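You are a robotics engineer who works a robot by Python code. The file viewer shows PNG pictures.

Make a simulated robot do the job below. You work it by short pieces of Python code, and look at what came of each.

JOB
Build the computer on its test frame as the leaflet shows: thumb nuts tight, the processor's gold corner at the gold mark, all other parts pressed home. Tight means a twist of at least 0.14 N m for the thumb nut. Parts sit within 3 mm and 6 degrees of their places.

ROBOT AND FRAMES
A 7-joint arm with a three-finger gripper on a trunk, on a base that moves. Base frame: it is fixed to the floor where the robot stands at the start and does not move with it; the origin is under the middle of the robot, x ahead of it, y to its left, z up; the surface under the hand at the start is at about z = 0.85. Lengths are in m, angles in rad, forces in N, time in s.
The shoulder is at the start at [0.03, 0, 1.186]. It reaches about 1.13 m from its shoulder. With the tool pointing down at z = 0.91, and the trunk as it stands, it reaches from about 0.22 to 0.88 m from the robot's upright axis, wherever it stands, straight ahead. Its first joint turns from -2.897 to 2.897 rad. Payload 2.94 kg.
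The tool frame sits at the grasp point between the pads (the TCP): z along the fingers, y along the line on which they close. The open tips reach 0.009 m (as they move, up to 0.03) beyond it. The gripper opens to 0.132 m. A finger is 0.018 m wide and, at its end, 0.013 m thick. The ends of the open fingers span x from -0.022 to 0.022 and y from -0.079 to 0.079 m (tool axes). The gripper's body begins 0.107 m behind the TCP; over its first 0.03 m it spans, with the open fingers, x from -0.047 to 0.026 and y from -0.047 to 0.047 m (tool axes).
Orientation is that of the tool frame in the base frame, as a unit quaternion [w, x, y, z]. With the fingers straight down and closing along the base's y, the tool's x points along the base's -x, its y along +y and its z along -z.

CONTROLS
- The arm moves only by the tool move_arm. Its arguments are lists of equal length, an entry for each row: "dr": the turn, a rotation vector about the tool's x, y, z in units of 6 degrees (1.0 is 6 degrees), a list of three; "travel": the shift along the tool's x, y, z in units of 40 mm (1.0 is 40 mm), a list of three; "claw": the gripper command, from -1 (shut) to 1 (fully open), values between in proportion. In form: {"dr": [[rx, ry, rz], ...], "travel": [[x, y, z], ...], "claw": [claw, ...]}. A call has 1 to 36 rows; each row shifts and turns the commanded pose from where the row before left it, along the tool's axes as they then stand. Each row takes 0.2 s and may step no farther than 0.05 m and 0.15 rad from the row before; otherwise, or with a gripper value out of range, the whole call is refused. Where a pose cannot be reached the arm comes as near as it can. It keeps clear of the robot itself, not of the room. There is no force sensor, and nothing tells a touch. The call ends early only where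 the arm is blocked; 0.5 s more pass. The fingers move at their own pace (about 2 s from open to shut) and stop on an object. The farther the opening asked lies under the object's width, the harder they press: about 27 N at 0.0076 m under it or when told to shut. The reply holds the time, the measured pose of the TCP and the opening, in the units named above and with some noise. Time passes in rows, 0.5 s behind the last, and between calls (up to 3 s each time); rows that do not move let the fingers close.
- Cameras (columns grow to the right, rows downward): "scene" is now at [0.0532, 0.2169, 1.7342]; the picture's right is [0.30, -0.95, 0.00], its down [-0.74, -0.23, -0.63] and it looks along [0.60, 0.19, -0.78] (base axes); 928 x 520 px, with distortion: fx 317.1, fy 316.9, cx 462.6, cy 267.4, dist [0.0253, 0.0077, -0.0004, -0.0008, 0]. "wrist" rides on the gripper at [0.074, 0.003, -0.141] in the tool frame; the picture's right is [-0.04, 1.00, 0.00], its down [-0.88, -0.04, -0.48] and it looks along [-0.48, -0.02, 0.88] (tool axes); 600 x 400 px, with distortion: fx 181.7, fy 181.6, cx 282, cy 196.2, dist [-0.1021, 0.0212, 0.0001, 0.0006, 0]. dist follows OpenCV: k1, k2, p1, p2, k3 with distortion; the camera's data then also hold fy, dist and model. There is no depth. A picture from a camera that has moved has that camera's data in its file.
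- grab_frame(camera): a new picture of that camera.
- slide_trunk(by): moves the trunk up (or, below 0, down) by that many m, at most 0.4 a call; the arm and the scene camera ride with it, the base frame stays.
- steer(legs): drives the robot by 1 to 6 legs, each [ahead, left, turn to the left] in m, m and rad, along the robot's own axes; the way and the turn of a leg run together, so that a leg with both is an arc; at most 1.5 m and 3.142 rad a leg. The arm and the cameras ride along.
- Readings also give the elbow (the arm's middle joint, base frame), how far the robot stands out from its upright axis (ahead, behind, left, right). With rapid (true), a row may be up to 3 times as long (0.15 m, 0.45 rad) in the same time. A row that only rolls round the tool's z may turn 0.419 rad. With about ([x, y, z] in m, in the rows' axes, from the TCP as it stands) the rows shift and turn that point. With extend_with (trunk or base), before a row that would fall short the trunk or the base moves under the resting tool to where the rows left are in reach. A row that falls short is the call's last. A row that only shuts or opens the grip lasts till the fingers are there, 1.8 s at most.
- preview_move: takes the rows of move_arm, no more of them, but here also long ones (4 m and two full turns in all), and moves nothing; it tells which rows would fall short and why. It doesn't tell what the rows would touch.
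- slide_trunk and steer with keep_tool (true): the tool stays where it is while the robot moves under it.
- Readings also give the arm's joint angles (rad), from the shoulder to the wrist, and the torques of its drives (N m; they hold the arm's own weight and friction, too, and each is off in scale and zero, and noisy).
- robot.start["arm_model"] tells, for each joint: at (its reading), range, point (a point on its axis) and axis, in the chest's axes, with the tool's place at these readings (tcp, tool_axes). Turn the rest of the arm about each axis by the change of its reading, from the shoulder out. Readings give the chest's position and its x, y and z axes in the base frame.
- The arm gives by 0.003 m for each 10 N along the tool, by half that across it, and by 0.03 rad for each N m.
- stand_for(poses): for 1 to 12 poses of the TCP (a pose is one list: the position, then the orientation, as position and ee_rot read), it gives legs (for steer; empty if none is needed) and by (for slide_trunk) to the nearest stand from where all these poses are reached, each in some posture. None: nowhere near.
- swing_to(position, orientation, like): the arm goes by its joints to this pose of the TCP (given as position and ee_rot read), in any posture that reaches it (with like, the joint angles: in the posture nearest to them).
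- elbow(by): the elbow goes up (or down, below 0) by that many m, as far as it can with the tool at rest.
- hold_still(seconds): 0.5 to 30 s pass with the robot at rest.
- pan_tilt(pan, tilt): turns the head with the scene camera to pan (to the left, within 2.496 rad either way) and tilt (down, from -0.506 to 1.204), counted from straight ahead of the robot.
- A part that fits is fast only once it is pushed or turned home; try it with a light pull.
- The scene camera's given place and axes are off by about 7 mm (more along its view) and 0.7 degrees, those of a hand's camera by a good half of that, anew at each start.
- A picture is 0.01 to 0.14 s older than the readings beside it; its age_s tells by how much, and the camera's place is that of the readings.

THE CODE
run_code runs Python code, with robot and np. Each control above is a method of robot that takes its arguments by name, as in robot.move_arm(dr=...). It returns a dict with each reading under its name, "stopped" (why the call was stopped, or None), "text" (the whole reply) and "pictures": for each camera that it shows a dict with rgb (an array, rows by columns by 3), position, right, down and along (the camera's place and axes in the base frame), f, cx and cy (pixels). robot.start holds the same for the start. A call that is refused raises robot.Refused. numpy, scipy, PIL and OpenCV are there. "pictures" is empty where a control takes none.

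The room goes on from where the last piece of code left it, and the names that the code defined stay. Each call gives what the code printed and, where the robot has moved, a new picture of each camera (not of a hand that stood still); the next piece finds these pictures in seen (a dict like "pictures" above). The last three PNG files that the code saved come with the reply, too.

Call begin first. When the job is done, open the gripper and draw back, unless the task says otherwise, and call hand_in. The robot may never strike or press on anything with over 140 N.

Request:
begin()

```text
The code runs in /workdir/runs/start0.
time: 0.0
position: [0.49, 0.093, 1.1627]
ee_rot: [-0.001, 0.0, 1.0, -0.001]
opening: 0.132
joint angles: [-0.197, -0.061, 0.351, 1.827, 0.0, 1.021, 0.197]
joint torques: [0.79, -18.22, -17.95, -13.05, 0.35, -0.07, -0.09]
elbow: [0.1192, 0.0185, 1.6098]
trunk travel left (down, up): [-0.25, 0.29]
robot x, y, heading: [0.0006, -0.001, -0.002]
stands out: [0.546, 0.27, 0.299, 0.27]
chest position: [0.0039, 0.0025, 1.185]
chest axes: [[1.0, 0.0, -0.0033], [0.0, 1.0, -0.0015], [0.0033, 0.0015, 1.0]]
head pan, tilt: [0.304, 0.89]
at 0 s; pictures: scene, wrist
```

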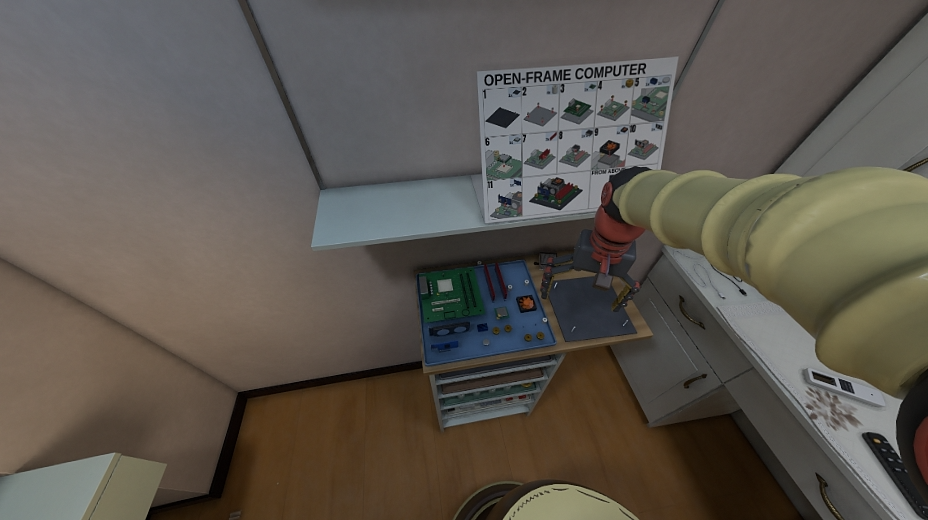

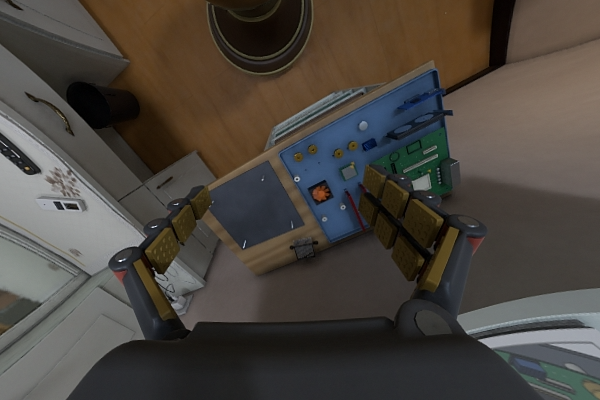

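```python
from PIL import Image
import cv2, time
print(robot.start.keys())
for k,v in robot.start.items():
    if k not in('pictures','text'): print(k,v)
P=robot.start['pictures']
for c in P: print(c,{k:v for k,v in P[c].items() if k!='rgb'})
def crop(rgb,x0,y0,x1,y1,s,name):
    im=Image.fromarray(np.asarray(rgb).astype(np.uint8)).crop((x0,y0,x1,y1)); im=im.resize((int(im.width*s),int(im.height*s)),Image.BICUBIC); im.save(name)
crop(P['scene']['rgb'],465,50,690,230,6,'a.png')
crop(P['scene']['rgb'],405,240,665,380,5,'b.png')
print([m for m in dir(robot) if not m.startswith('_')])
```

```text
dict_keys(['stopped', 'text', 'time', 'position', 'ee_rot', 'opening', 'joint angles', 'joint torques', 'elbow', 'trunk travel left (down, up)', 'robot x, y, heading', 'stands out', 'chest position', 'chest axes', 'head pan, tilt', 'pictures', 'arm_model'])
stopped None
time 0.0
position [0.49, 0.093, 1.1627]
ee_rot [-0.001, 0.0, 1.0, -0.001]
opening 0.132
joint angles [-0.197, -0.061, 0.351, 1.827, 0.0, 1.021, 0.197]
joint torques [0.79, -18.22, -17.95, -13.05, 0.35, -0.07, -0.09]
elbow [0.1192, 0.0185, 1.6098]
trunk travel left (down, up) [-0.25, 0.29]
robot x, y, heading [0.0006, -0.001, -0.002]
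stands out [0.546, 0.27, 0.299, 0.27]
chest position [0.0039, 0.0025, 1.185]
chest axes [[1.0, 0.0, -0.0033], [0.0, 1.0, -0.0015], [0.0033, 0.0015, 1.0]]
head pan, tilt [0.304, 0.89]
arm_model {'at': [-0.1974, -0.06056, 0.35064, 1.82823, 0.0, 1.02084, 0.1974], 'range': [[-2.86234, 2.86234], [-1.46608, 2.05949], [-0.45379, 1.65806], [0.03491, 2.56563], [-2.86234, 2.86234], [-2.00713, 2.00713], [-3.00197, 3.00197]], 'point': [[0.0267, -0.0015, -0.1768], [0.0261, -0.0018, 0.0012], [0.0121, -0.0048, 0.2243], [0.1132, 0.0152, 0.427], [0.2451, 0.0417, 0.3942], [0.4806, 0.0889, 0.2489], [0.481, 0.089, 0.1789]], 'axis': [[0.0033, 0.0015, -1.0], [-0.1961, 0.9806, 0.0009], [-0.1961, 0.9806, 0.0009], [-0.1961, 0.9806, 0.0009], [0.8389, 0.1682, -0.5176], [-0.1961, 0.9806, 0.0009], [0.0056, 0.002, -1.0]], 'slides': [False, False, False, False, False, False, False], 'tcp': [0.4821, 0.0894, -0.0191], 'tool_axes': [[-1.0, 0.0, -0.0056], [0.0, 1.0, 0.002], [0.0056, 0.002, -1.0]]}
scene {'position': array([0.0532, 0.2169, 1.7342]), 'right': array([ 2.984e-01, -9.544e-01,  5.000e-04]), 'down': array([-0.744 , -0.2329, -0.6262]), 'along': array([ 0.5978,  0.1865, -0.7797]), 'f': 317.1, 'cx': 462.6, 'cy': 267.4, 'fy': 316.9, 'dist': array([ 0.0253,  0.0077, -0.0004, -0.0008,  0.    ]), 'model': 'radial', 'age_s': 0.048}
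wrist {'position': array([0.4157, 0.0972, 1.3015]), 'right': array([ 0.0445,  0.999 , -0.0014]), 'down': array([ 0.8793, -0.0385,  0.4748]), 'along': array([ 0.4743, -0.0224, -0.8801]), 'f': 181.7, 'cx': 282.0, 'cy': 196.2, 'fy': 181.6, 'dist': array([-1.021e-01,  2.120e-02,  1.000e-04,  6.000e-04,  0.000e+00]), 'model': 'radial', 'age_s': 0.044}
['Refused', 'start']
at 0 s; pictures: a.png, b.png
```

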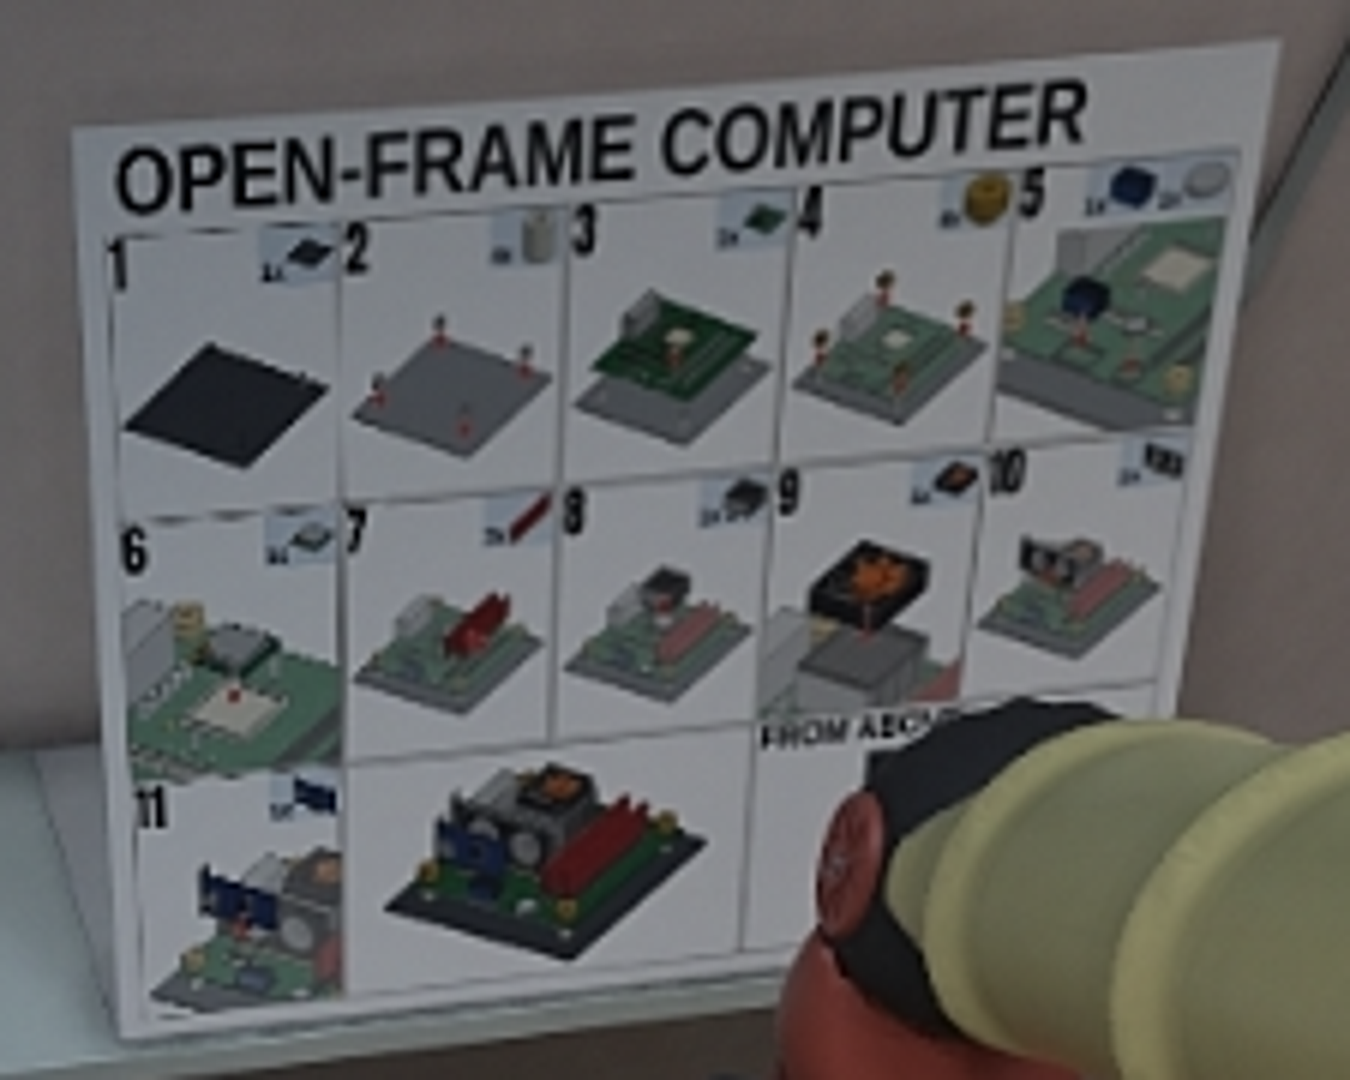

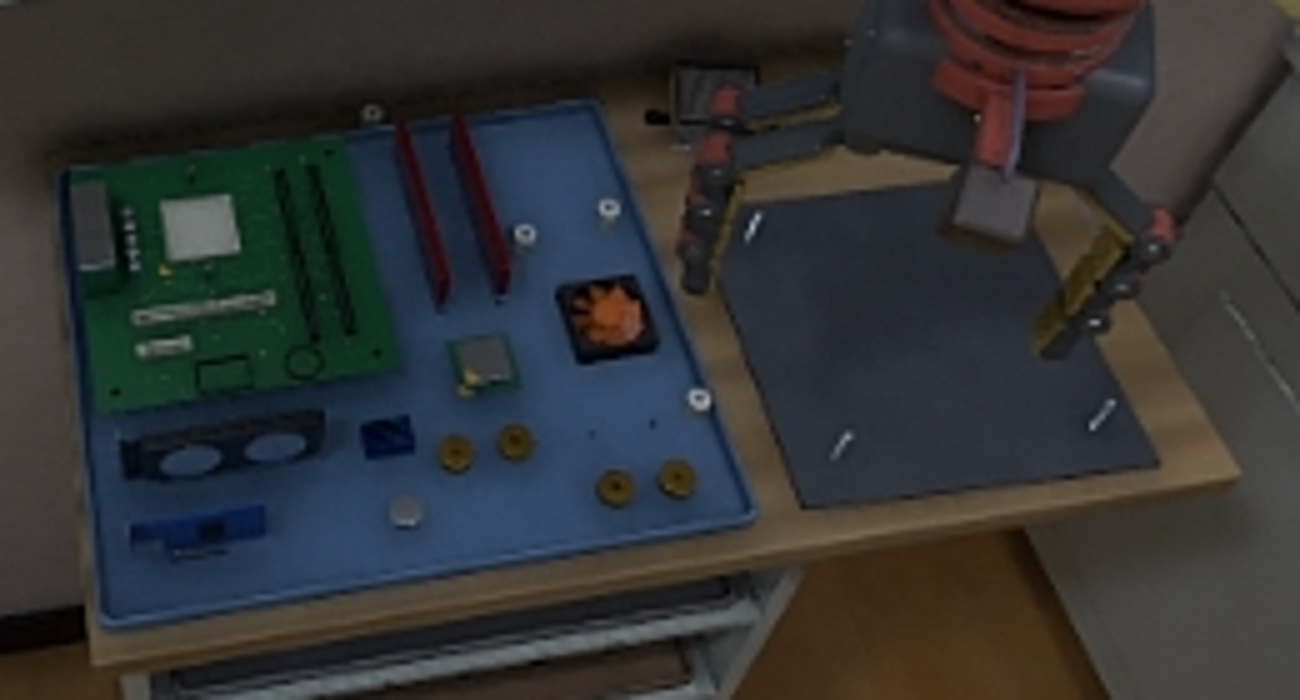

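```python
src = r'''
import numpy as np, cv2, time, pickle
from PIL import Image, ImageDraw
from scipy.spatial.transform import Rotation as Rot
np.set_printoptions(precision=4,suppress=True,linewidth=150)
def q2R(q): return Rot.from_quat([q[1],q[2],q[3],q[0]]).as_matrix()
def R2q(R):
    q=Rot.from_matrix(R).as_quat(); return [float(q[3]),float(q[0]),float(q[1]),float(q[2])]
def rv(v): return Rot.from_rotvec(np.array(v,float)).as_matrix()
def Rz(a): return rv([0,0,a])
def Kd(c): return np.array([[c['f'],0,c['cx']],[0,c['fy'],c['cy']],[0,0,1.]]), np.array(c['dist'],float)
def camR(c):
    M=np.array([c['right'],c['down'],c['along']]).T
    u,s,vt=np.linalg.svd(M); return u@vt
def ray(c,uv):
    K,d=Kd(c); uv=np.array(uv,float).reshape(-1,1,2)
    n=cv2.undistortPointsIter(uv,K,d,None,None,(cv2.TERM_CRITERIA_COUNT|cv2.TERM_CRITERIA_EPS,100,1e-9)).reshape(-1,2)
    r=np.c_[n,np.ones(len(n))]@camR(c).T
    return r/np.linalg.norm(r,axis=1)[:,None]
def hit(c,uv,z):
    r=ray(c,uv); p=np.array(c['position']); t=(z-p[2])/r[:,2]
    return np.squeeze(p+r*t[:,None])
def proj(c,X):
    X=np.array(X,float).reshape(-1,3); Y=(X-np.array(c['position']))@camR(c)
    k1,k2,p1,p2,k3=c['dist']; x=Y[:,0]/Y[:,2]; y=Y[:,1]/Y[:,2]; r2=x*x+y*y
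    s=1+k1*r2+k2*r2*r2+k3*r2**3
    xd=x*s+2*p1*x*y+p2*(r2+2*x*x); yd=y*s+p1*(r2+2*y*y)+2*p2*x*y
    return np.squeeze(np.c_[c['f']*xd+c['cx'],c['fy']*yd+c['cy']])
def tri(obs):
    A=np.zeros((3,3));b=np.zeros(3)
    for c,uv in obs:
        r=ray(c,uv)[0]; M=np.eye(3)-np.outer(r,r); A+=M; b+=M@np.array(c['position'])
    X=np.linalg.solve(A,b)
    return X,[np.round(proj(c,X)-np.array(uv),1) for c,uv in obs]
def crop(rgb,x0,y0,x1,y1,s,name,gain=1.0):
    if isinstance(rgb,dict): rgb=rgb['rgb']
    a=np.clip(np.asarray(rgb).astype(float)*gain,0,255).astype(np.uint8)
    im=Image.fromarray(a).crop((x0,y0,x1,y1)); im=im.resize((int(im.width*s),int(im.height*s)),Image.BICUBIC); im.save(name)
'''
open('lib0.py','w').write(src); exec(src)
c=P['scene']; w=P['wrist']
for nm,uv in dict(tabFL=(423,373),tabFR=(653,335),tabBL=(414,271),trayFL=(425,365),trayFR=(556,344),trayBR=(525,260),frFL=(565,341),frFR=(637,333)).items():
    print(nm,hit(c,uv,0.85))
print(tri([(c,(527,303)),(w,(320,192))]))
print(tri([(c,(486,342)),(w,(363,126))]))
print(tri([(c,(653,335)),(w,(197,152))]))
print(tri([(c,(423,373)),(w,(433,61))]))
```

```text
tabFL [0.3338 0.4208 0.85  ]
tabFR [ 0.6526 -0.2005  0.85  ]
tabBL [0.6641 0.5877 0.85  ]
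trayFL [0.357 0.424 0.85 ]
trayFR [0.5342 0.0744 0.85  ]
trayBR [0.8321 0.2218 0.85  ]
frFL [0.5521 0.0498 0.85  ]
frFR [ 0.645  -0.1552  0.85  ]
(array([0.6311, 0.1844, 0.8831]), [array([-0.2, -0.6]), array([-0.4, -0.7])])
(array([0.4703, 0.2765, 0.8717]), [array([-0.6, -1.2]), array([-1.1, -1.2])])
(array([ 0.4668, -0.0401,  1.1053]), [array([-19.7,  -0. ]), array([-31.6,   7. ])])
(array([0.3366, 0.4235, 0.8518]), [array([-0.6, -1.5]), array([-1.4, -1.4])])
at 0 s; pictures: none, as the robot has not moved
```

```python
ims=[]
for pan,tilt in [(-0.7,1.0),(1.2,1.0),(0.3,1.2)]:
    r=robot.pan_tilt(pan=pan,tilt=tilt)
    print(r['text'])
    g=robot.grab_frame(camera='scene')
    ims.append(g['pictures']['scene'])
for i,c in enumerate(ims): crop(c,0,0,928,520,1.3,f'v{i}.png',1.3)
print(g.keys())
```

```text
time: 1.7
position: [0.4904, 0.0927, 1.1626]
ee_rot: [-0.001, 0.0, 1.0, -0.001]
opening: 0.132
joint angles: [-0.197, -0.059, 0.351, 1.827, -0.002, 1.023, 0.197]
joint torques: [0.1, -17.99, -18.35, -13.68, 0.38, -0.13, -0.16]
elbow: [0.1192, 0.0185, 1.6098]
trunk travel left (down, up): [-0.25, 0.29]
robot x, y, heading: [0.0006, -0.001, -0.002]
stands out: [0.547, 0.27, 0.27, 0.27]
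chest position: [0.0039, 0.0025, 1.185]
chest axes: [[1.0, 0.0, -0.0033], [0.0, 1.0, -0.0015], [0.0033, 0.0015, 1.0]]
head pan, tilt: [-0.7, 1.0]
time: 3.9
position: [0.4904, 0.0926, 1.1626]
ee_rot: [-0.001, 0.0, 1.0, -0.001]
opening: 0.132
joint angles: [-0.197, -0.059, 0.351, 1.827, 0.0, 1.023, 0.197]
joint torques: [0.55, -17.57, -17.99, -12.74, 0.33, -0.16, -0.01]
elbow: [0.1192, 0.0185, 1.6098]
trunk travel left (down, up): [-0.25, 0.29]
robot x, y, heading: [0.0006, -0.001, -0.002]
stands out: [0.547, 0.27, 0.312, 0.27]
chest position: [0.0039, 0.0025, 1.1849]
chest axes: [[1.0, 0.0, -0.0033], [0.0, 1.0, -0.0016], [0.0033, 0.0016, 1.0]]
head pan, tilt: [1.199, 1.0]
time: 5.5
position: [0.4904, 0.0927, 1.1626]
ee_rot: [-0.001, 0.0, 1.0, -0.001]
opening: 0.132
joint angles: [-0.197, -0.059, 0.351, 1.827, -0.002, 1.023, 0.197]
joint torques: [0.47, -17.44, -18.72, -12.96, 0.4, 0.02, -0.12]
elbow: [0.1192, 0.0185, 1.6098]
trunk travel left (down, up): [-0.25, 0.29]
robot x, y, heading: [0.0006, -0.001, -0.002]
stands out: [0.547, 0.27, 0.295, 0.27]
chest position: [0.0039, 0.0025, 1.185]
chest axes: [[1.0, 0.0, -0.0033], [0.0, 1.0, -0.0015], [0.0033, 0.0015, 1.0]]
head pan, tilt: [0.302, 1.199]
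dict_keys(['stopped', 'text', 'taken', 'pictures'])
at 6 s; pictures: scene, wrist, v0.png, v1.png, v2.png
```

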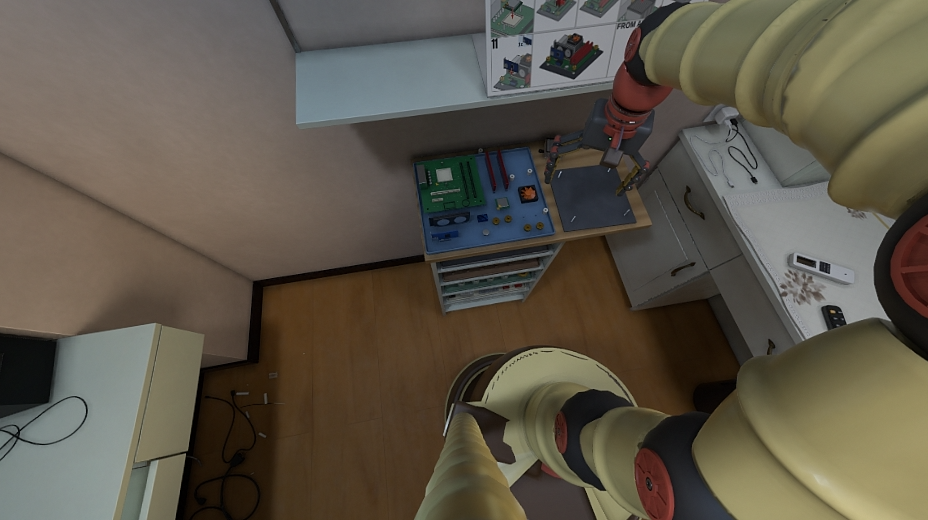

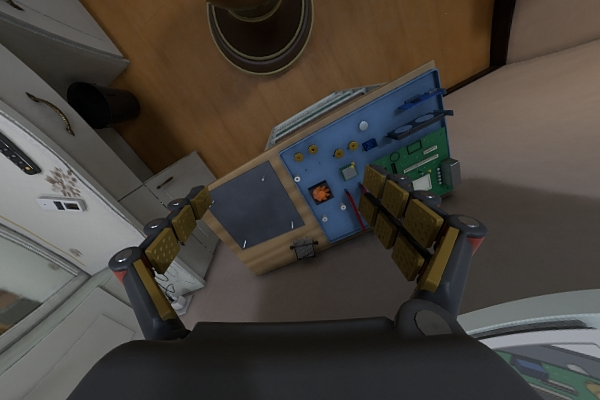

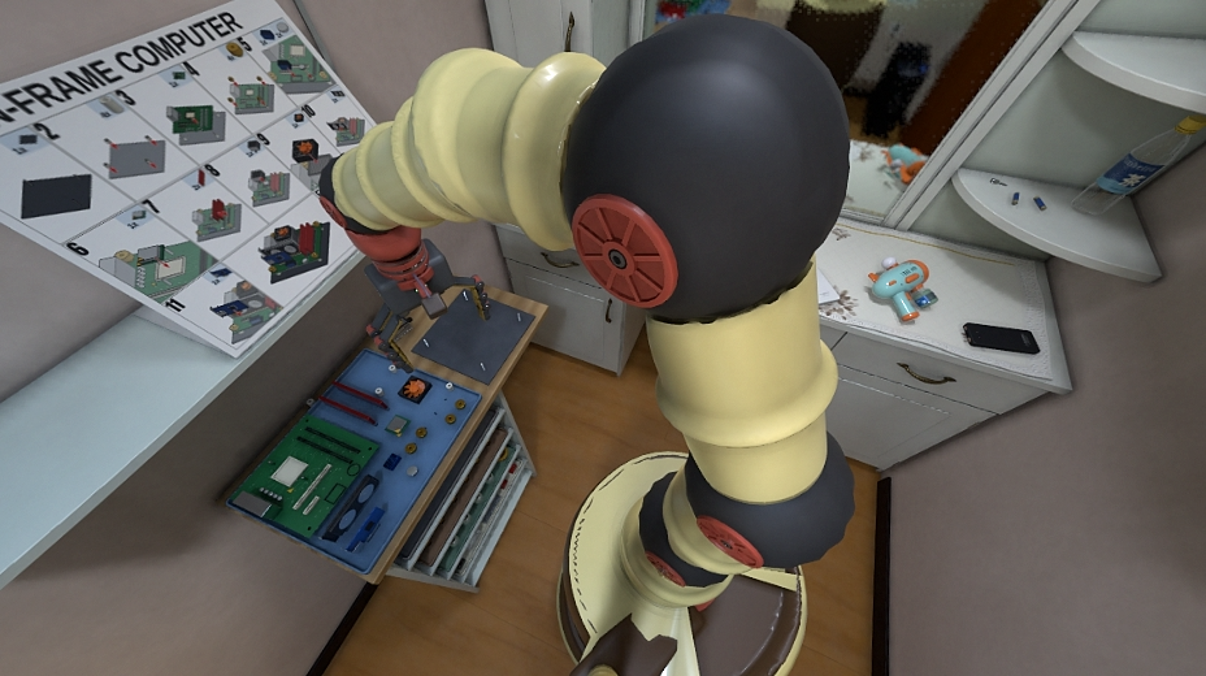

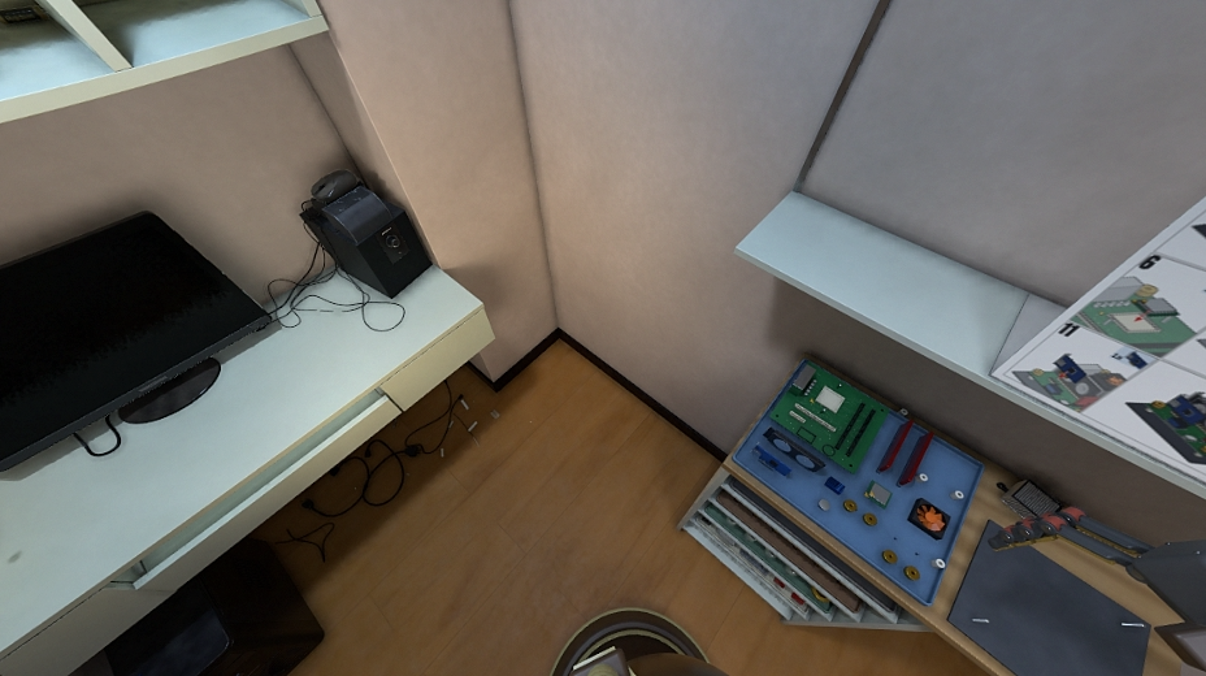

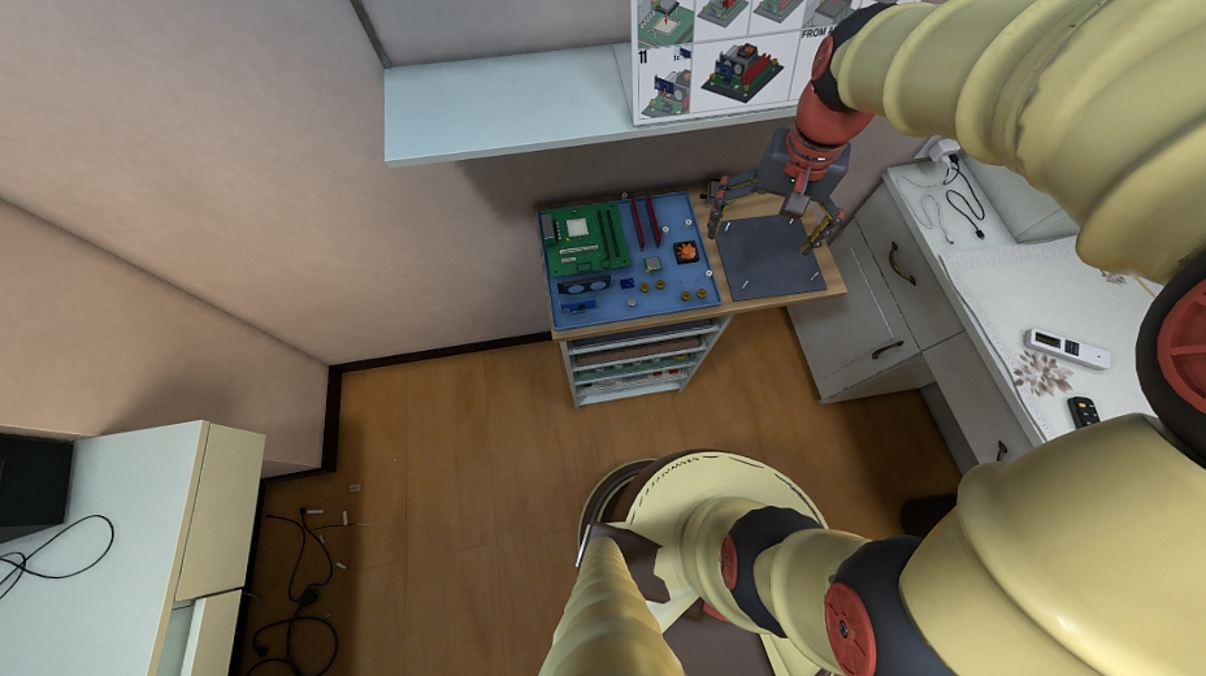

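```python
c=P['scene']
a=hit(c,(246,398),0); b=hit(c,(422,373),0); print('floor line',a,b)
t=(b-a); t/=np.linalg.norm(t); n=np.array([-t[1],t[0],0]); print(t,n,a@n,np.degrees(np.arctan2(n[1],n[0])))
a=hit(c,(423,368),.85); b=hit(c,(653,334),.85); t2=(b-a)/np.linalg.norm(b-a); print(np.degrees(np.arctan2(t2[0],-t2[1])),a@n,b@n,hit(c,(414,271),.85)@n)
def hitpl(c,uv,n,d):
    r=ray(c,uv)[0]; p=c['position']; return p+r*(d-p@n)/(r@n)
for d in (0.86,0.88,0.9):
    sb=hitpl(c,(320,189),n,d); sf=hit(c,(311,247),sb[2]); lf=hit(c,(485,223),sb[2])
    print(d,sb,sf,sf@n,sf@t,lf,lf@n,lf@t)
for uv in [(650,428),(739,412),(905,515)]: 
    X=hit(c,uv,0); print(uv,X,X@n,X@t)
for uv in [(665,248),(850,455)]: 
    X=hit(c,uv,0.75); print(uv,X,X@n,X@t)
```

```text
floor line [0.2158 1.4445 0.    ] [0.602  0.6222 0.    ]
[ 0.4251 -0.9051  0.    ] [0.9051 0.4251 0.    ] 0.8093805417028848 25.15688328504541
26.23563430378912 0.4954258294463772 0.5085835038677144 0.8509672265544765
0.86 [0.5884 0.7703 1.2164] [0.4057 0.6748 1.2164] 0.654043477245797 -0.43832996760245974 [0.5943 0.3304 1.2164] 0.6783512917011102 -0.046468688909213955
0.88 [0.6032 0.7856 1.202 ] [0.4155 0.6875 1.202 ] 0.6683196195206937 -0.445684141906862 [0.6093 0.3336 1.202 ] 0.693302986610562 -0.0429324180981975
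0.9 [0.6181 0.801  1.1876] [0.4253 0.7002 1.1876] 0.6825957617955907 -0.45303831621126434 [0.6243 0.3367 1.1876] 0.7082546815200139 -0.039396147287180945
(650, 428) [ 0.6889 -0.5538  0.    ] 0.38814723621853425 0.7941546800044359
(739, 412) [ 0.9068 -0.9753  0.    ] 0.40620435446113584 1.2683006966215868
(905, 515) [ 0.6825 -1.4848  0.    ] -0.013425269875888594 1.634090130850621
(665, 248) [ 1.1566 -0.3175  0.75  ] 0.9119493523577327 0.7790536775432733
(850, 455) [ 0.5117 -0.6938  0.75  ] 0.16827187072316238 0.8455382396365512
at 6 s; pictures: none, as the robot has not moved
```

```python
src = r'''
ST={}
def upd(r):
    ST['r']=r; ST['p']=np.array(r['position']); ST['R']=q2R(r['ee_rot']); ST['open']=r['opening']; ST['q']=np.array(r['joint angles']); ST['tau']=np.array(r['joint torques'])
    if r.get('stopped'): print('STOPPED:',r['stopped'])
    return r
def sync():
    ST['cp']=ST['p'].copy(); ST['cR']=ST['R'].copy()
def rows_for(wps,step=0.03,astep=0.12,p=None,R=None):
    p=ST['cp'].copy() if p is None else p; R=ST['cR'].copy() if R is None else R
    rows=[]
    for (p1,R1,cl) in wps:
        p1=np.array(p1,float); w=Rot.from_matrix(R.T@R1).as_rotvec()
        pureroll=np.linalg.norm(p1-p)<1e-6 and np.linalg.norm(w[:2])<1e-6
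        n=max(1,int(np.ceil(np.linalg.norm(p1-p)/step-1e-9)),int(np.ceil(np.linalg.norm(w)/(astep if pureroll else min(astep,0.145))-1e-9)))
        d=(p1-p)/n
        for i in range(n):
            tr=R.T@d; p=p+d; R=R@rv(w/n)
            rows.append((w/n/np.radians(6),tr/0.04,cl,p.copy(),R.copy()))
    return rows
def send(rows):
    r=None
    for i in range(0,len(rows),36):
        ch=rows[i:i+36]
        r=upd(robot.move_arm(dr=[[float(x) for x in a[0]] for a in ch],travel=[[float(x) for x in a[1]] for a in ch],claw=[float(a[2]) for a in ch]))
        ST['cp'],ST['cR'],ST['claw']=ch[-1][3],ch[-1][4],ch[-1][2]
        if r.get('stopped'):
            print(r['text']); sync(); raise RuntimeError('stopped')
    return r
def go(p=None,R=None,claw=None,step=0.03,astep=0.12):
    p=ST['cp'] if p is None else p; R=ST['cR'] if R is None else R; claw=ST['claw'] if claw is None else claw
    return send(rows_for([(p,R,claw)],step,astep))
def err():
    return ST['p']-ST['cp'], Rot.from_matrix(ST['R']@ST['cR'].T).as_rotvec()
def show():
    e,a=err(); print('p',ST['p'],'err mm',np.round(e*1000,1),'rot',np.round(a,3),'open',ST['open'],'q',ST['q'])
RD=np.diag([-1.,1,-1])
def snap(cam='wrist'):
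    c=robot.grab_frame(camera=cam)['pictures'][cam]; c=dict(c); c['tp']=ST['p'].copy(); c['tR']=ST['R'].copy(); c['open']=ST['open']; return c
'''
open('lib1.py','w').write(src); exec(src)
upd(robot.pan_tilt(pan=0.3,tilt=0.75)); sync(); ST['claw']=1.0
c0=snap('scene')
r=go([0.36,0.0,1.16],RD); show(); print(r['text']); print(r.keys())
```

```text
p [ 0.3603 -0.0008  1.1611] err mm [ 0.3 -0.8  1.1] rot [ 0.002 -0.004  0.   ] open 0.132 q [ 0.007 -0.38   0.37   2.149  0.003  0.998 -0.01 ]
time: 9.4
position: [0.3603, -0.0008, 1.1611]
ee_rot: [0.002, 0.0, 1.0, 0.001]
opening: 0.132
joint angles: [0.007, -0.38, 0.37, 2.149, 0.003, 0.998, -0.01]
joint torques: [-0.23, -7.11, -14.91, -12.68, 0.32, -0.14, -0.03]
elbow: [-0.0168, -0.003, 1.6164]
joints allow a turn about the tool's z of: [2.967, -2.967]
trunk travel left (down, up): [-0.25, 0.29]
robot x, y, heading: [0.0006, -0.001, -0.002]
stands out: [0.408, 0.27, 0.299, 0.27]
chest position: [0.0013, 0.0018, 1.1849]
chest axes: [[1.0, 0.0, -0.0017], [0.0, 1.0, -0.0009], [0.0017, 0.0009, 1.0]]
head pan, tilt: [0.302, 0.75]
dict_keys(['stopped', 'text', 'time', 'position', 'ee_rot', 'opening', 'joint angles', 'joint torques', 'elbow', "joints allow a turn about the tool's z of", 'trunk travel left (down, up)', 'robot x, y, heading', 'stands out', 'chest position', 'chest axes', 'head pan, tilt', 'pictures'])
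at 9 s; pictures: scene, wrist
```

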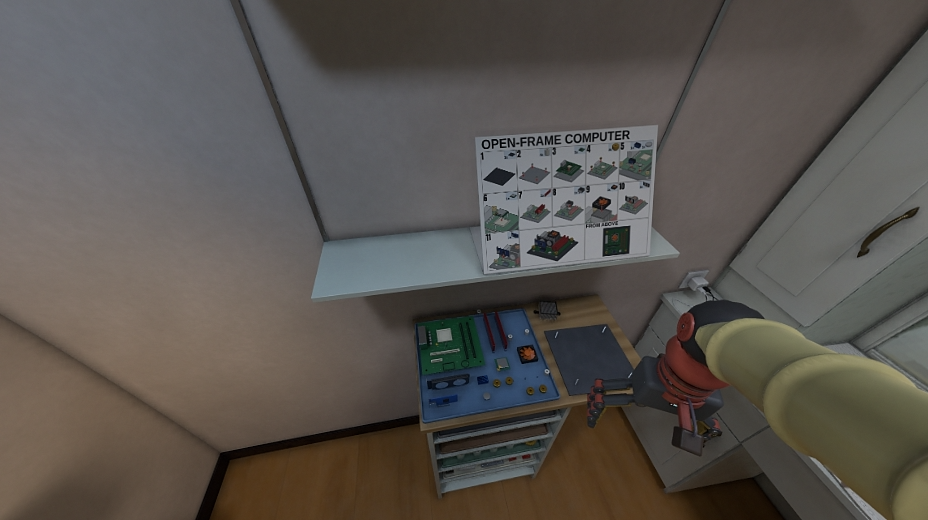

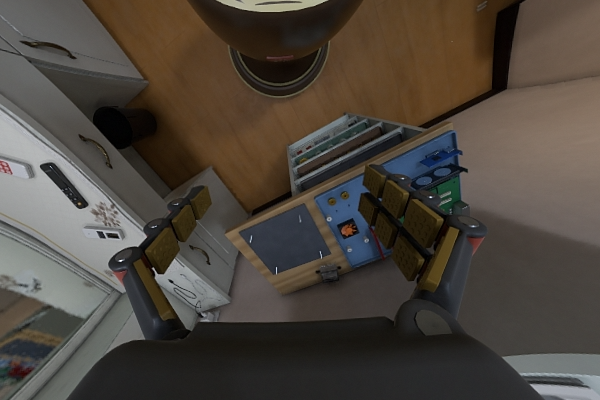

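```python
c1=snap('scene')
r=upd(robot.steer(legs=[[0.129,-0.082,0],[0,0,0.456]])); print(r['text']); sync()
r=upd(robot.pan_tilt(pan=-0.2,tilt=0.7))
c2=snap('scene')
r=upd(robot.slide_trunk(by=-0.15)); sync(); print(r['text'])
c3=snap('scene')
crop(c2,250,60,750,460,2.5,'a.png',1.3);crop(c3,250,20,750,420,2.5,'b.png',1.3)
```

```text
time: 12.2
position: [0.4546, 0.0758, 1.1621]
ee_rot: [0.002, -0.224, 0.975, -0.001]
opening: 0.132
joint angles: [0.007, -0.379, 0.37, 2.147, 0.002, 1.0, -0.009]
joint torques: [0.82, -7.41, -14.66, -12.37, 0.36, -0.16, -0.03]
elbow: [0.1186, -0.0877, 1.6174]
trunk travel left (down, up): [-0.25, 0.29]
robot x, y, heading: [0.1301, -0.0786, 0.447]
stands out: [0.409, 0.29, 0.299, 0.27]
chest position: [0.1286, -0.0786, 1.186]
chest axes: [[0.8996, 0.4366, -0.0017], [-0.4366, 0.8996, -0.0012], [0.001, 0.0018, 1.0]]
head pan, tilt: [0.302, 0.75]
time: 15.9
position: [0.4528, 0.0746, 1.0117]
ee_rot: [0.002, -0.224, 0.975, 0.0]
opening: 0.132
joint angles: [0.007, -0.382, 0.377, 2.143, 0.003, 0.998, -0.01]
joint torques: [0.67, -7.43, -14.8, -13.15, 0.33, -0.21, -0.13]
elbow: [0.1161, -0.087, 1.4689]
trunk travel left (down, up): [-0.1, 0.44]
robot x, y, heading: [0.1301, -0.0786, 0.447]
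stands out: [0.409, 0.29, 0.275, 0.27]
chest position: [0.1286, -0.0799, 1.0358]
chest axes: [[0.8997, 0.4366, -0.0017], [-0.4366, 0.8997, -0.0009], [0.0012, 0.0016, 1.0]]
head pan, tilt: [-0.201, 0.7]
at 16 s; pictures: scene, wrist, a.png, b.png
```

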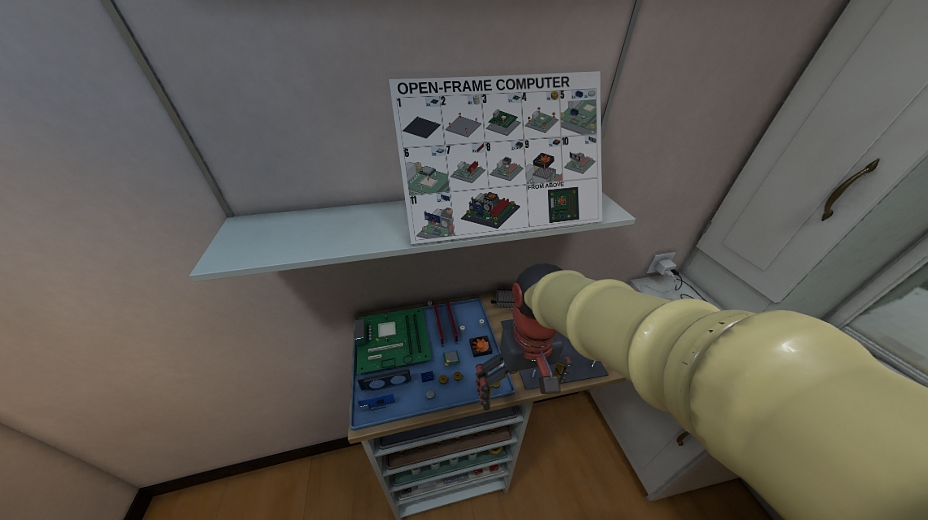

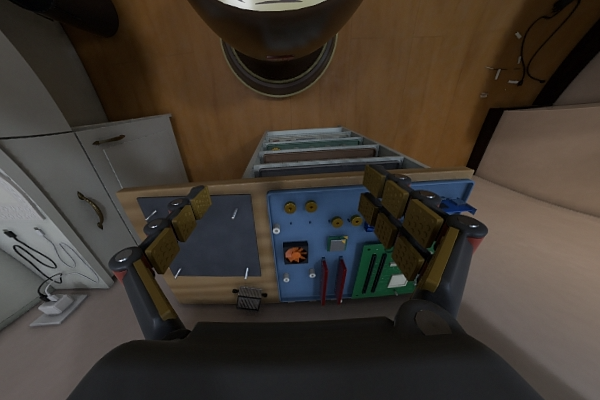

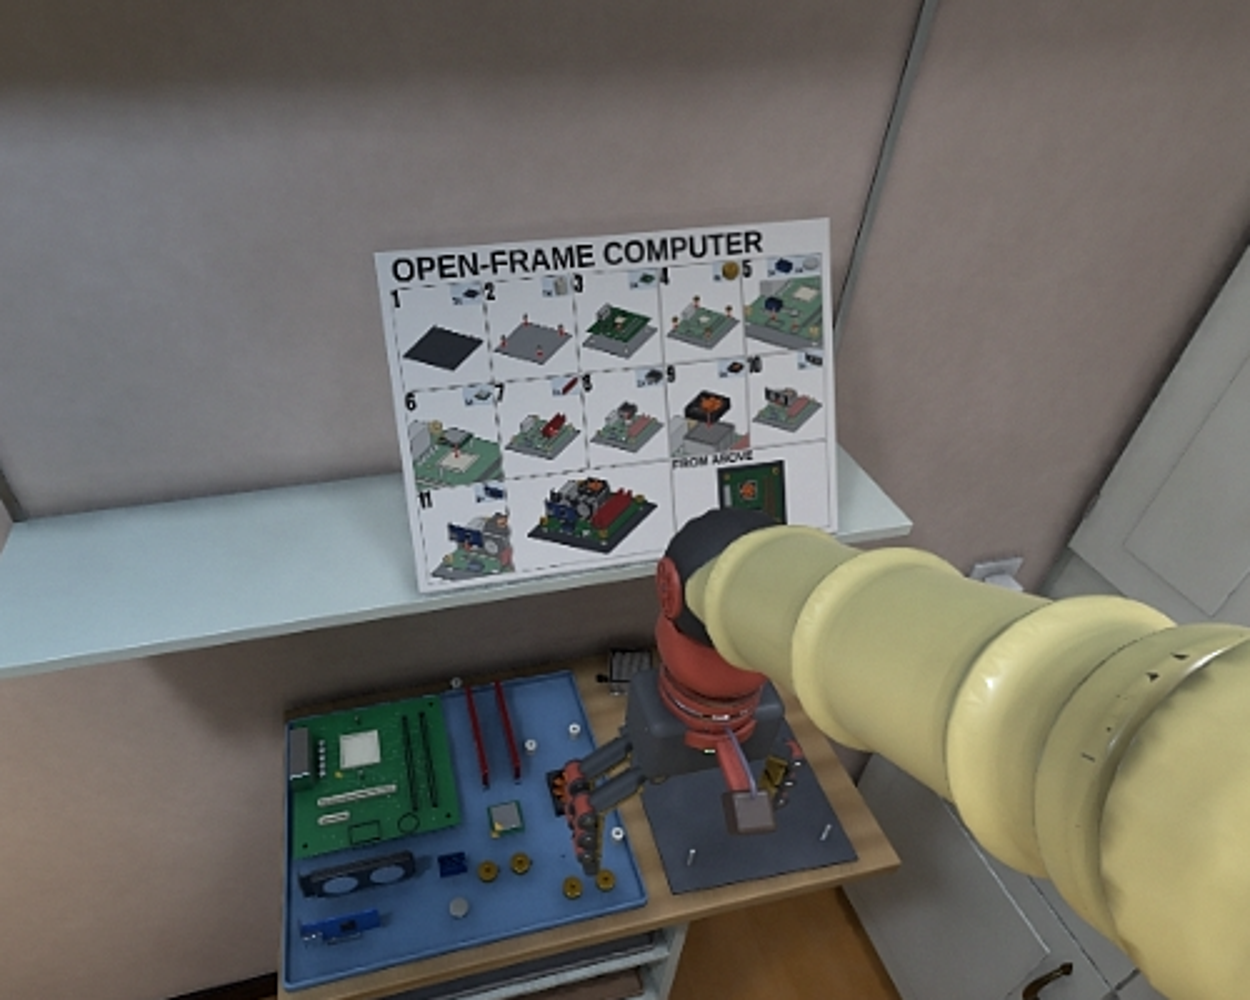

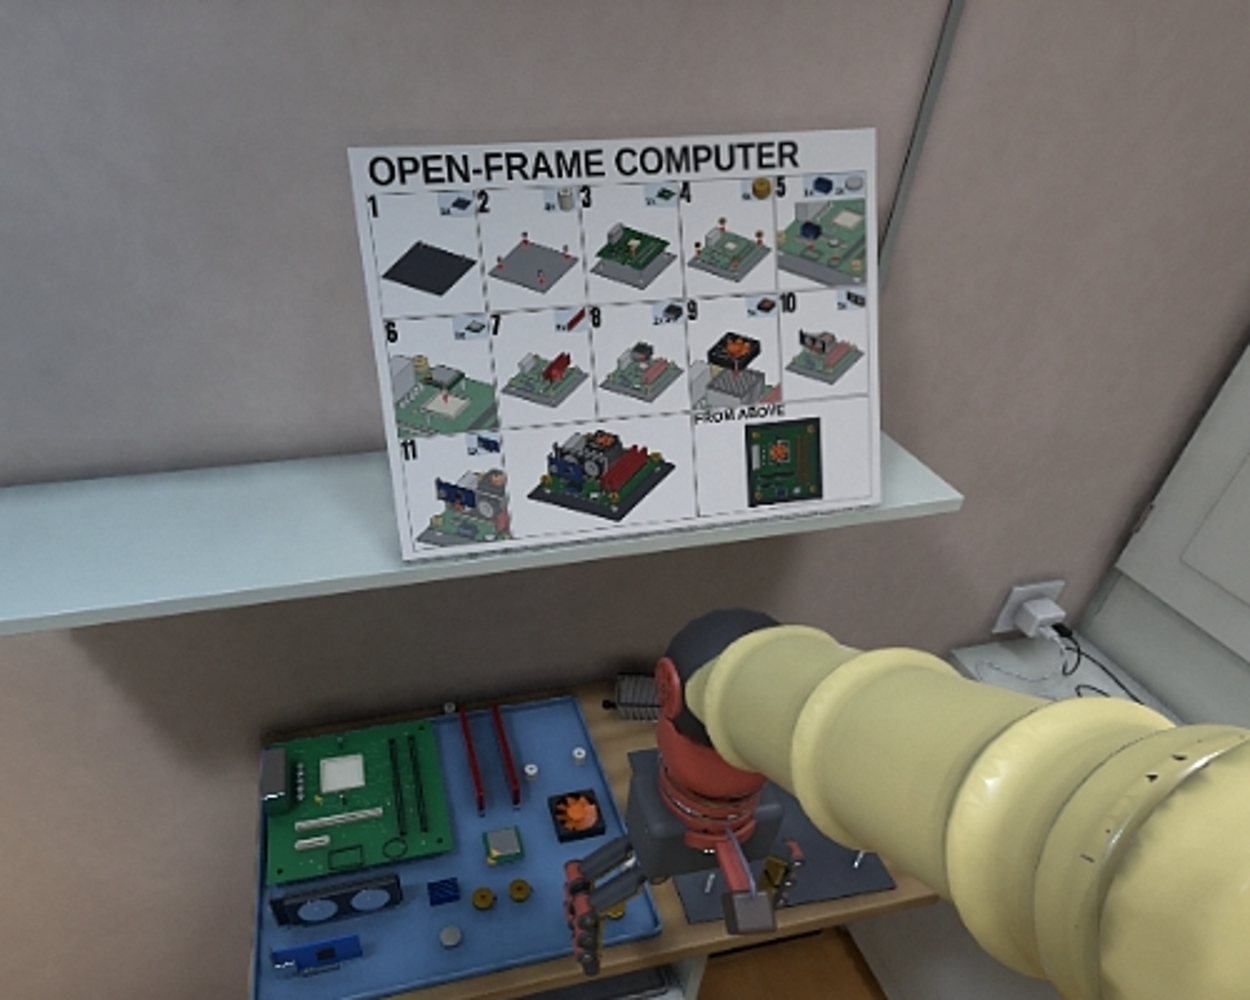

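```python
PSI=0.456
RW=Rz(PSI)
def toW(X): return np.array(X)@RW
def frW(X): return np.array(X)@RW.T
cs=P['scene']
def a2(x,y): return (250+x/2.5-.5,60+y/2.5-.5)
def b2(x,y): return (250+x/2.5-.5,20+y/2.5-.5)
for nm,obs in dict(shelfR=[(c1,(679,253)),(c2,a2(912,522)),(c3,b2(962,496))],
   shelfL=[(c1,(311,297.5)),(cs,(311,246.5)),(c3,(191,275))],
   shelfBL=[(c1,(324,241)),(c2,a2(14,521)),(c3,(227,217))],
   leafBL=[(c1,(484,274)),(c2,a2(421,592)),(c3,b2(404,560))],
   leafTL=[(c1,(475,137)),(c2,a2(374,252)),(c3,b2(348,148))],
   leafTR=[(c1,(657,125)),(c2,a2(829,218)),(c3,b2(876,128))],
   ).items():
    X,e=tri(obs); print(nm,toW(X),e)
print(toW([0.13,-0.0786,0]))
```

```text
shelfR [ 0.6696 -0.4606  1.2245] [array([ 0.1, -0.6]), array([-0.3,  0.4]), array([0.3, 0.2])]
shelfL [0.6588 0.4253 1.221 ] [array([ 0.3, -0.3]), array([-0.1, -0.2]), array([-0.4,  0.5])]
shelfBL [0.8534 0.428  1.2259] [array([-0.3, -0.1]), array([0.6, 0.2]), array([-0.3, -0.2])]
leafBL [0.6631 0.039  1.2319] [array([ 0.1, -0.6]), array([-0. ,  0.4]), array([-0.1,  0.2])]
leafTL [0.8153 0.0395 1.4887] [array([-0. , -0.5]), array([0.4, 0.4]), array([-0.4,  0. ])]
leafTR [ 0.82   -0.3788  1.4859] [array([ 0.6, -0.4]), array([-0.1,  0.1]), array([-0.4,  0.4])]
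[ 0.0821 -0.1278  0.    ]
at 16 s; pictures: none, as the robot has not moved
```

```python
src = r'''
PSI=0.456
RW=Rz(PSI)
def toW(X): return np.array(X)@RW
def frW(X): return np.array(X)@RW.T
def upd(r):
    ST['r']=r; ST['p']=toW(r['position']); ST['R']=RW.T@q2R(r['ee_rot']); ST['open']=r['opening']; ST['q']=np.array(r['joint angles']); ST['tau']=np.array(r['joint torques']); ST['elbow']=toW(r['elbow'])
    if r.get('stopped'): print('STOPPED:',r['stopped'])
    return r
def camW(c):
    c=dict(c)
    for k in ('position','right','down','along'): c[k]=toW(c[k])
    return c
def snap(cam='wrist'):
    c=camW(robot.grab_frame(camera=cam)['pictures'][cam]); c['tp']=ST['p'].copy(); c['tR']=ST['R'].copy(); c['open']=ST['open']; c['q']=ST['q'].copy(); return c
def ori(yaw=0,pitch=0,roll=0):
    # degrees; pitch>0: fingers point away from the camera side (forward at yaw 0)
    return Rz(np.radians(yaw))@rv([0,-np.radians(pitch),0])@rv([np.radians(roll),0,0])@RD
def rest(t=0.5):
    return upd(robot.hold_still(seconds=t))
'''
open('lib2.py','w').write(src); exec(src)
upd(robot.slide_trunk(by=0.25)); sync(); show()
go([0.45,-0.17,1.42],ori(0,0)); show()
go([0.62,-0.17,1.44],ori(0,55)); show(); print(ST['elbow'])
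```

```text
p [ 0.4401 -0.131   1.2605] err mm [0. 0. 0.] rot [0. 0. 0.] open 0.132 q [ 0.007 -0.379  0.361  2.149  0.003  1.005 -0.009]
p [ 0.4502 -0.1699  1.4198] err mm [ 0.2  0.1 -0.2] rot [-0.    -0.002 -0.004] open 0.132 q [ 0.119 -0.356  0.19   1.911  0.003  1.393 -0.12 ]
p [ 0.6206 -0.1713  1.4428] err mm [ 0.6 -1.3  2.8] rot [0.001 0.001 0.002] open 0.132 q [ 0.145 -0.55   0.393  2.079  0.442  0.293 -0.51 ]
[ 0.0015 -0.1114  1.6996]
at 24 s; pictures: scene, wrist
```

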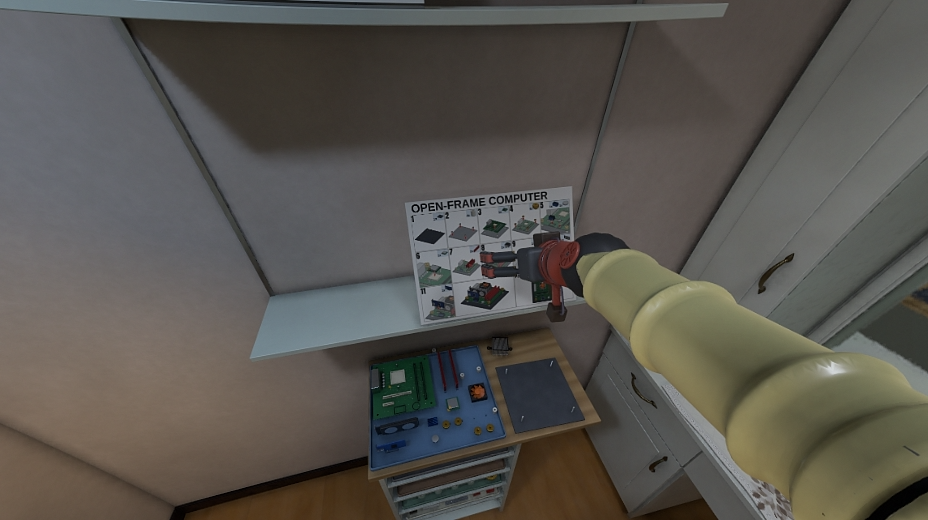

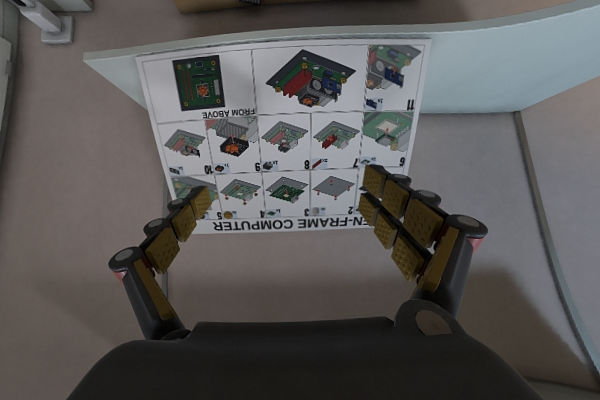

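```python
src=r'''
def rect(c,O,ex,ey,w,h,ppm,interp=cv2.INTER_CUBIC):
    # O top-left; ex, ey unit axes; ppm px per mm
    xs=(np.arange(int(w*1000*ppm))+.5)/ppm/1000; ys=(np.arange(int(h*1000*ppm))+.5)/ppm/1000
    X=np.array(O)[None,None]+xs[None,:,None]*np.array(ex)+ys[:,None,None]*np.array(ey)
    uv=proj(c,X.reshape(-1,3)).reshape(len(ys),len(xs),2).astype(np.float32)
    return cv2.remap(np.asarray(c['rgb']),uv[...,0],uv[...,1],interp)
def save(a,name,gain=1.0,gamma=1.0):
    a=np.clip(np.asarray(a,float)*gain/255,0,1)**gamma*255
    Image.fromarray(a.astype(np.uint8)).save(name)
def multi(n=4,cam='wrist'):
    cs=[snap(cam) for i in range(n)]
    c=cs[-1]; c['rgb']=np.mean([np.asarray(x['rgb'],np.float32) for x in cs],0).astype(np.float32)
    for k in ('position','right','down','along'): c[k]=np.mean([x[k] for x in cs],0)
    return c
'''
open('lib3.py','w').write(src); exec(src)
LN=np.array([-0.857,0,0.513]); LU=np.array([0.513,0,0.857]); LO=np.array([0.663,0.039,1.23])
def lp(x,y,d): return LO+np.array([0,-x,0])+LU*y+LN*d
LV=[]
for x,y in [(0.21,0.21),(0.33,0.21),(0.09,0.21)]:
    go(lp(x,y,0.05),ori(0,55)); show(); LV.append(multi(3))
for i,c in enumerate(LV):
    save(rect(c,lp([0.09,0.19,-0.01][i],0.2,0),[0,-1,0],-LU,0.24,0.21,5),f'v{i}.png',1.3)
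```

```text
p [ 0.7275 -0.1717  1.4367] err mm [-0.4 -0.7  1.1] rot [ 0.002  0.001 -0.   ] open 0.132 q [ 0.106 -0.3    0.407  1.862  0.414  0.234 -0.466]
p [ 0.7286 -0.2903  1.4358] err mm [0.7 0.7 0.2] rot [ 0.002  0.001 -0.   ] open 0.132 q [ 0.384 -0.34   0.614  1.658  0.864  0.424 -1.047]
p [ 0.73   -0.0512  1.4381] err mm [ 2.1 -0.2  2.5] rot [0.003 0.001 0.003] open 0.132 q [-0.192 -0.321  0.476  1.815 -0.614  0.264  0.707]
at 30 s; pictures: scene, wrist, v0.png, v1.png, v2.png
```

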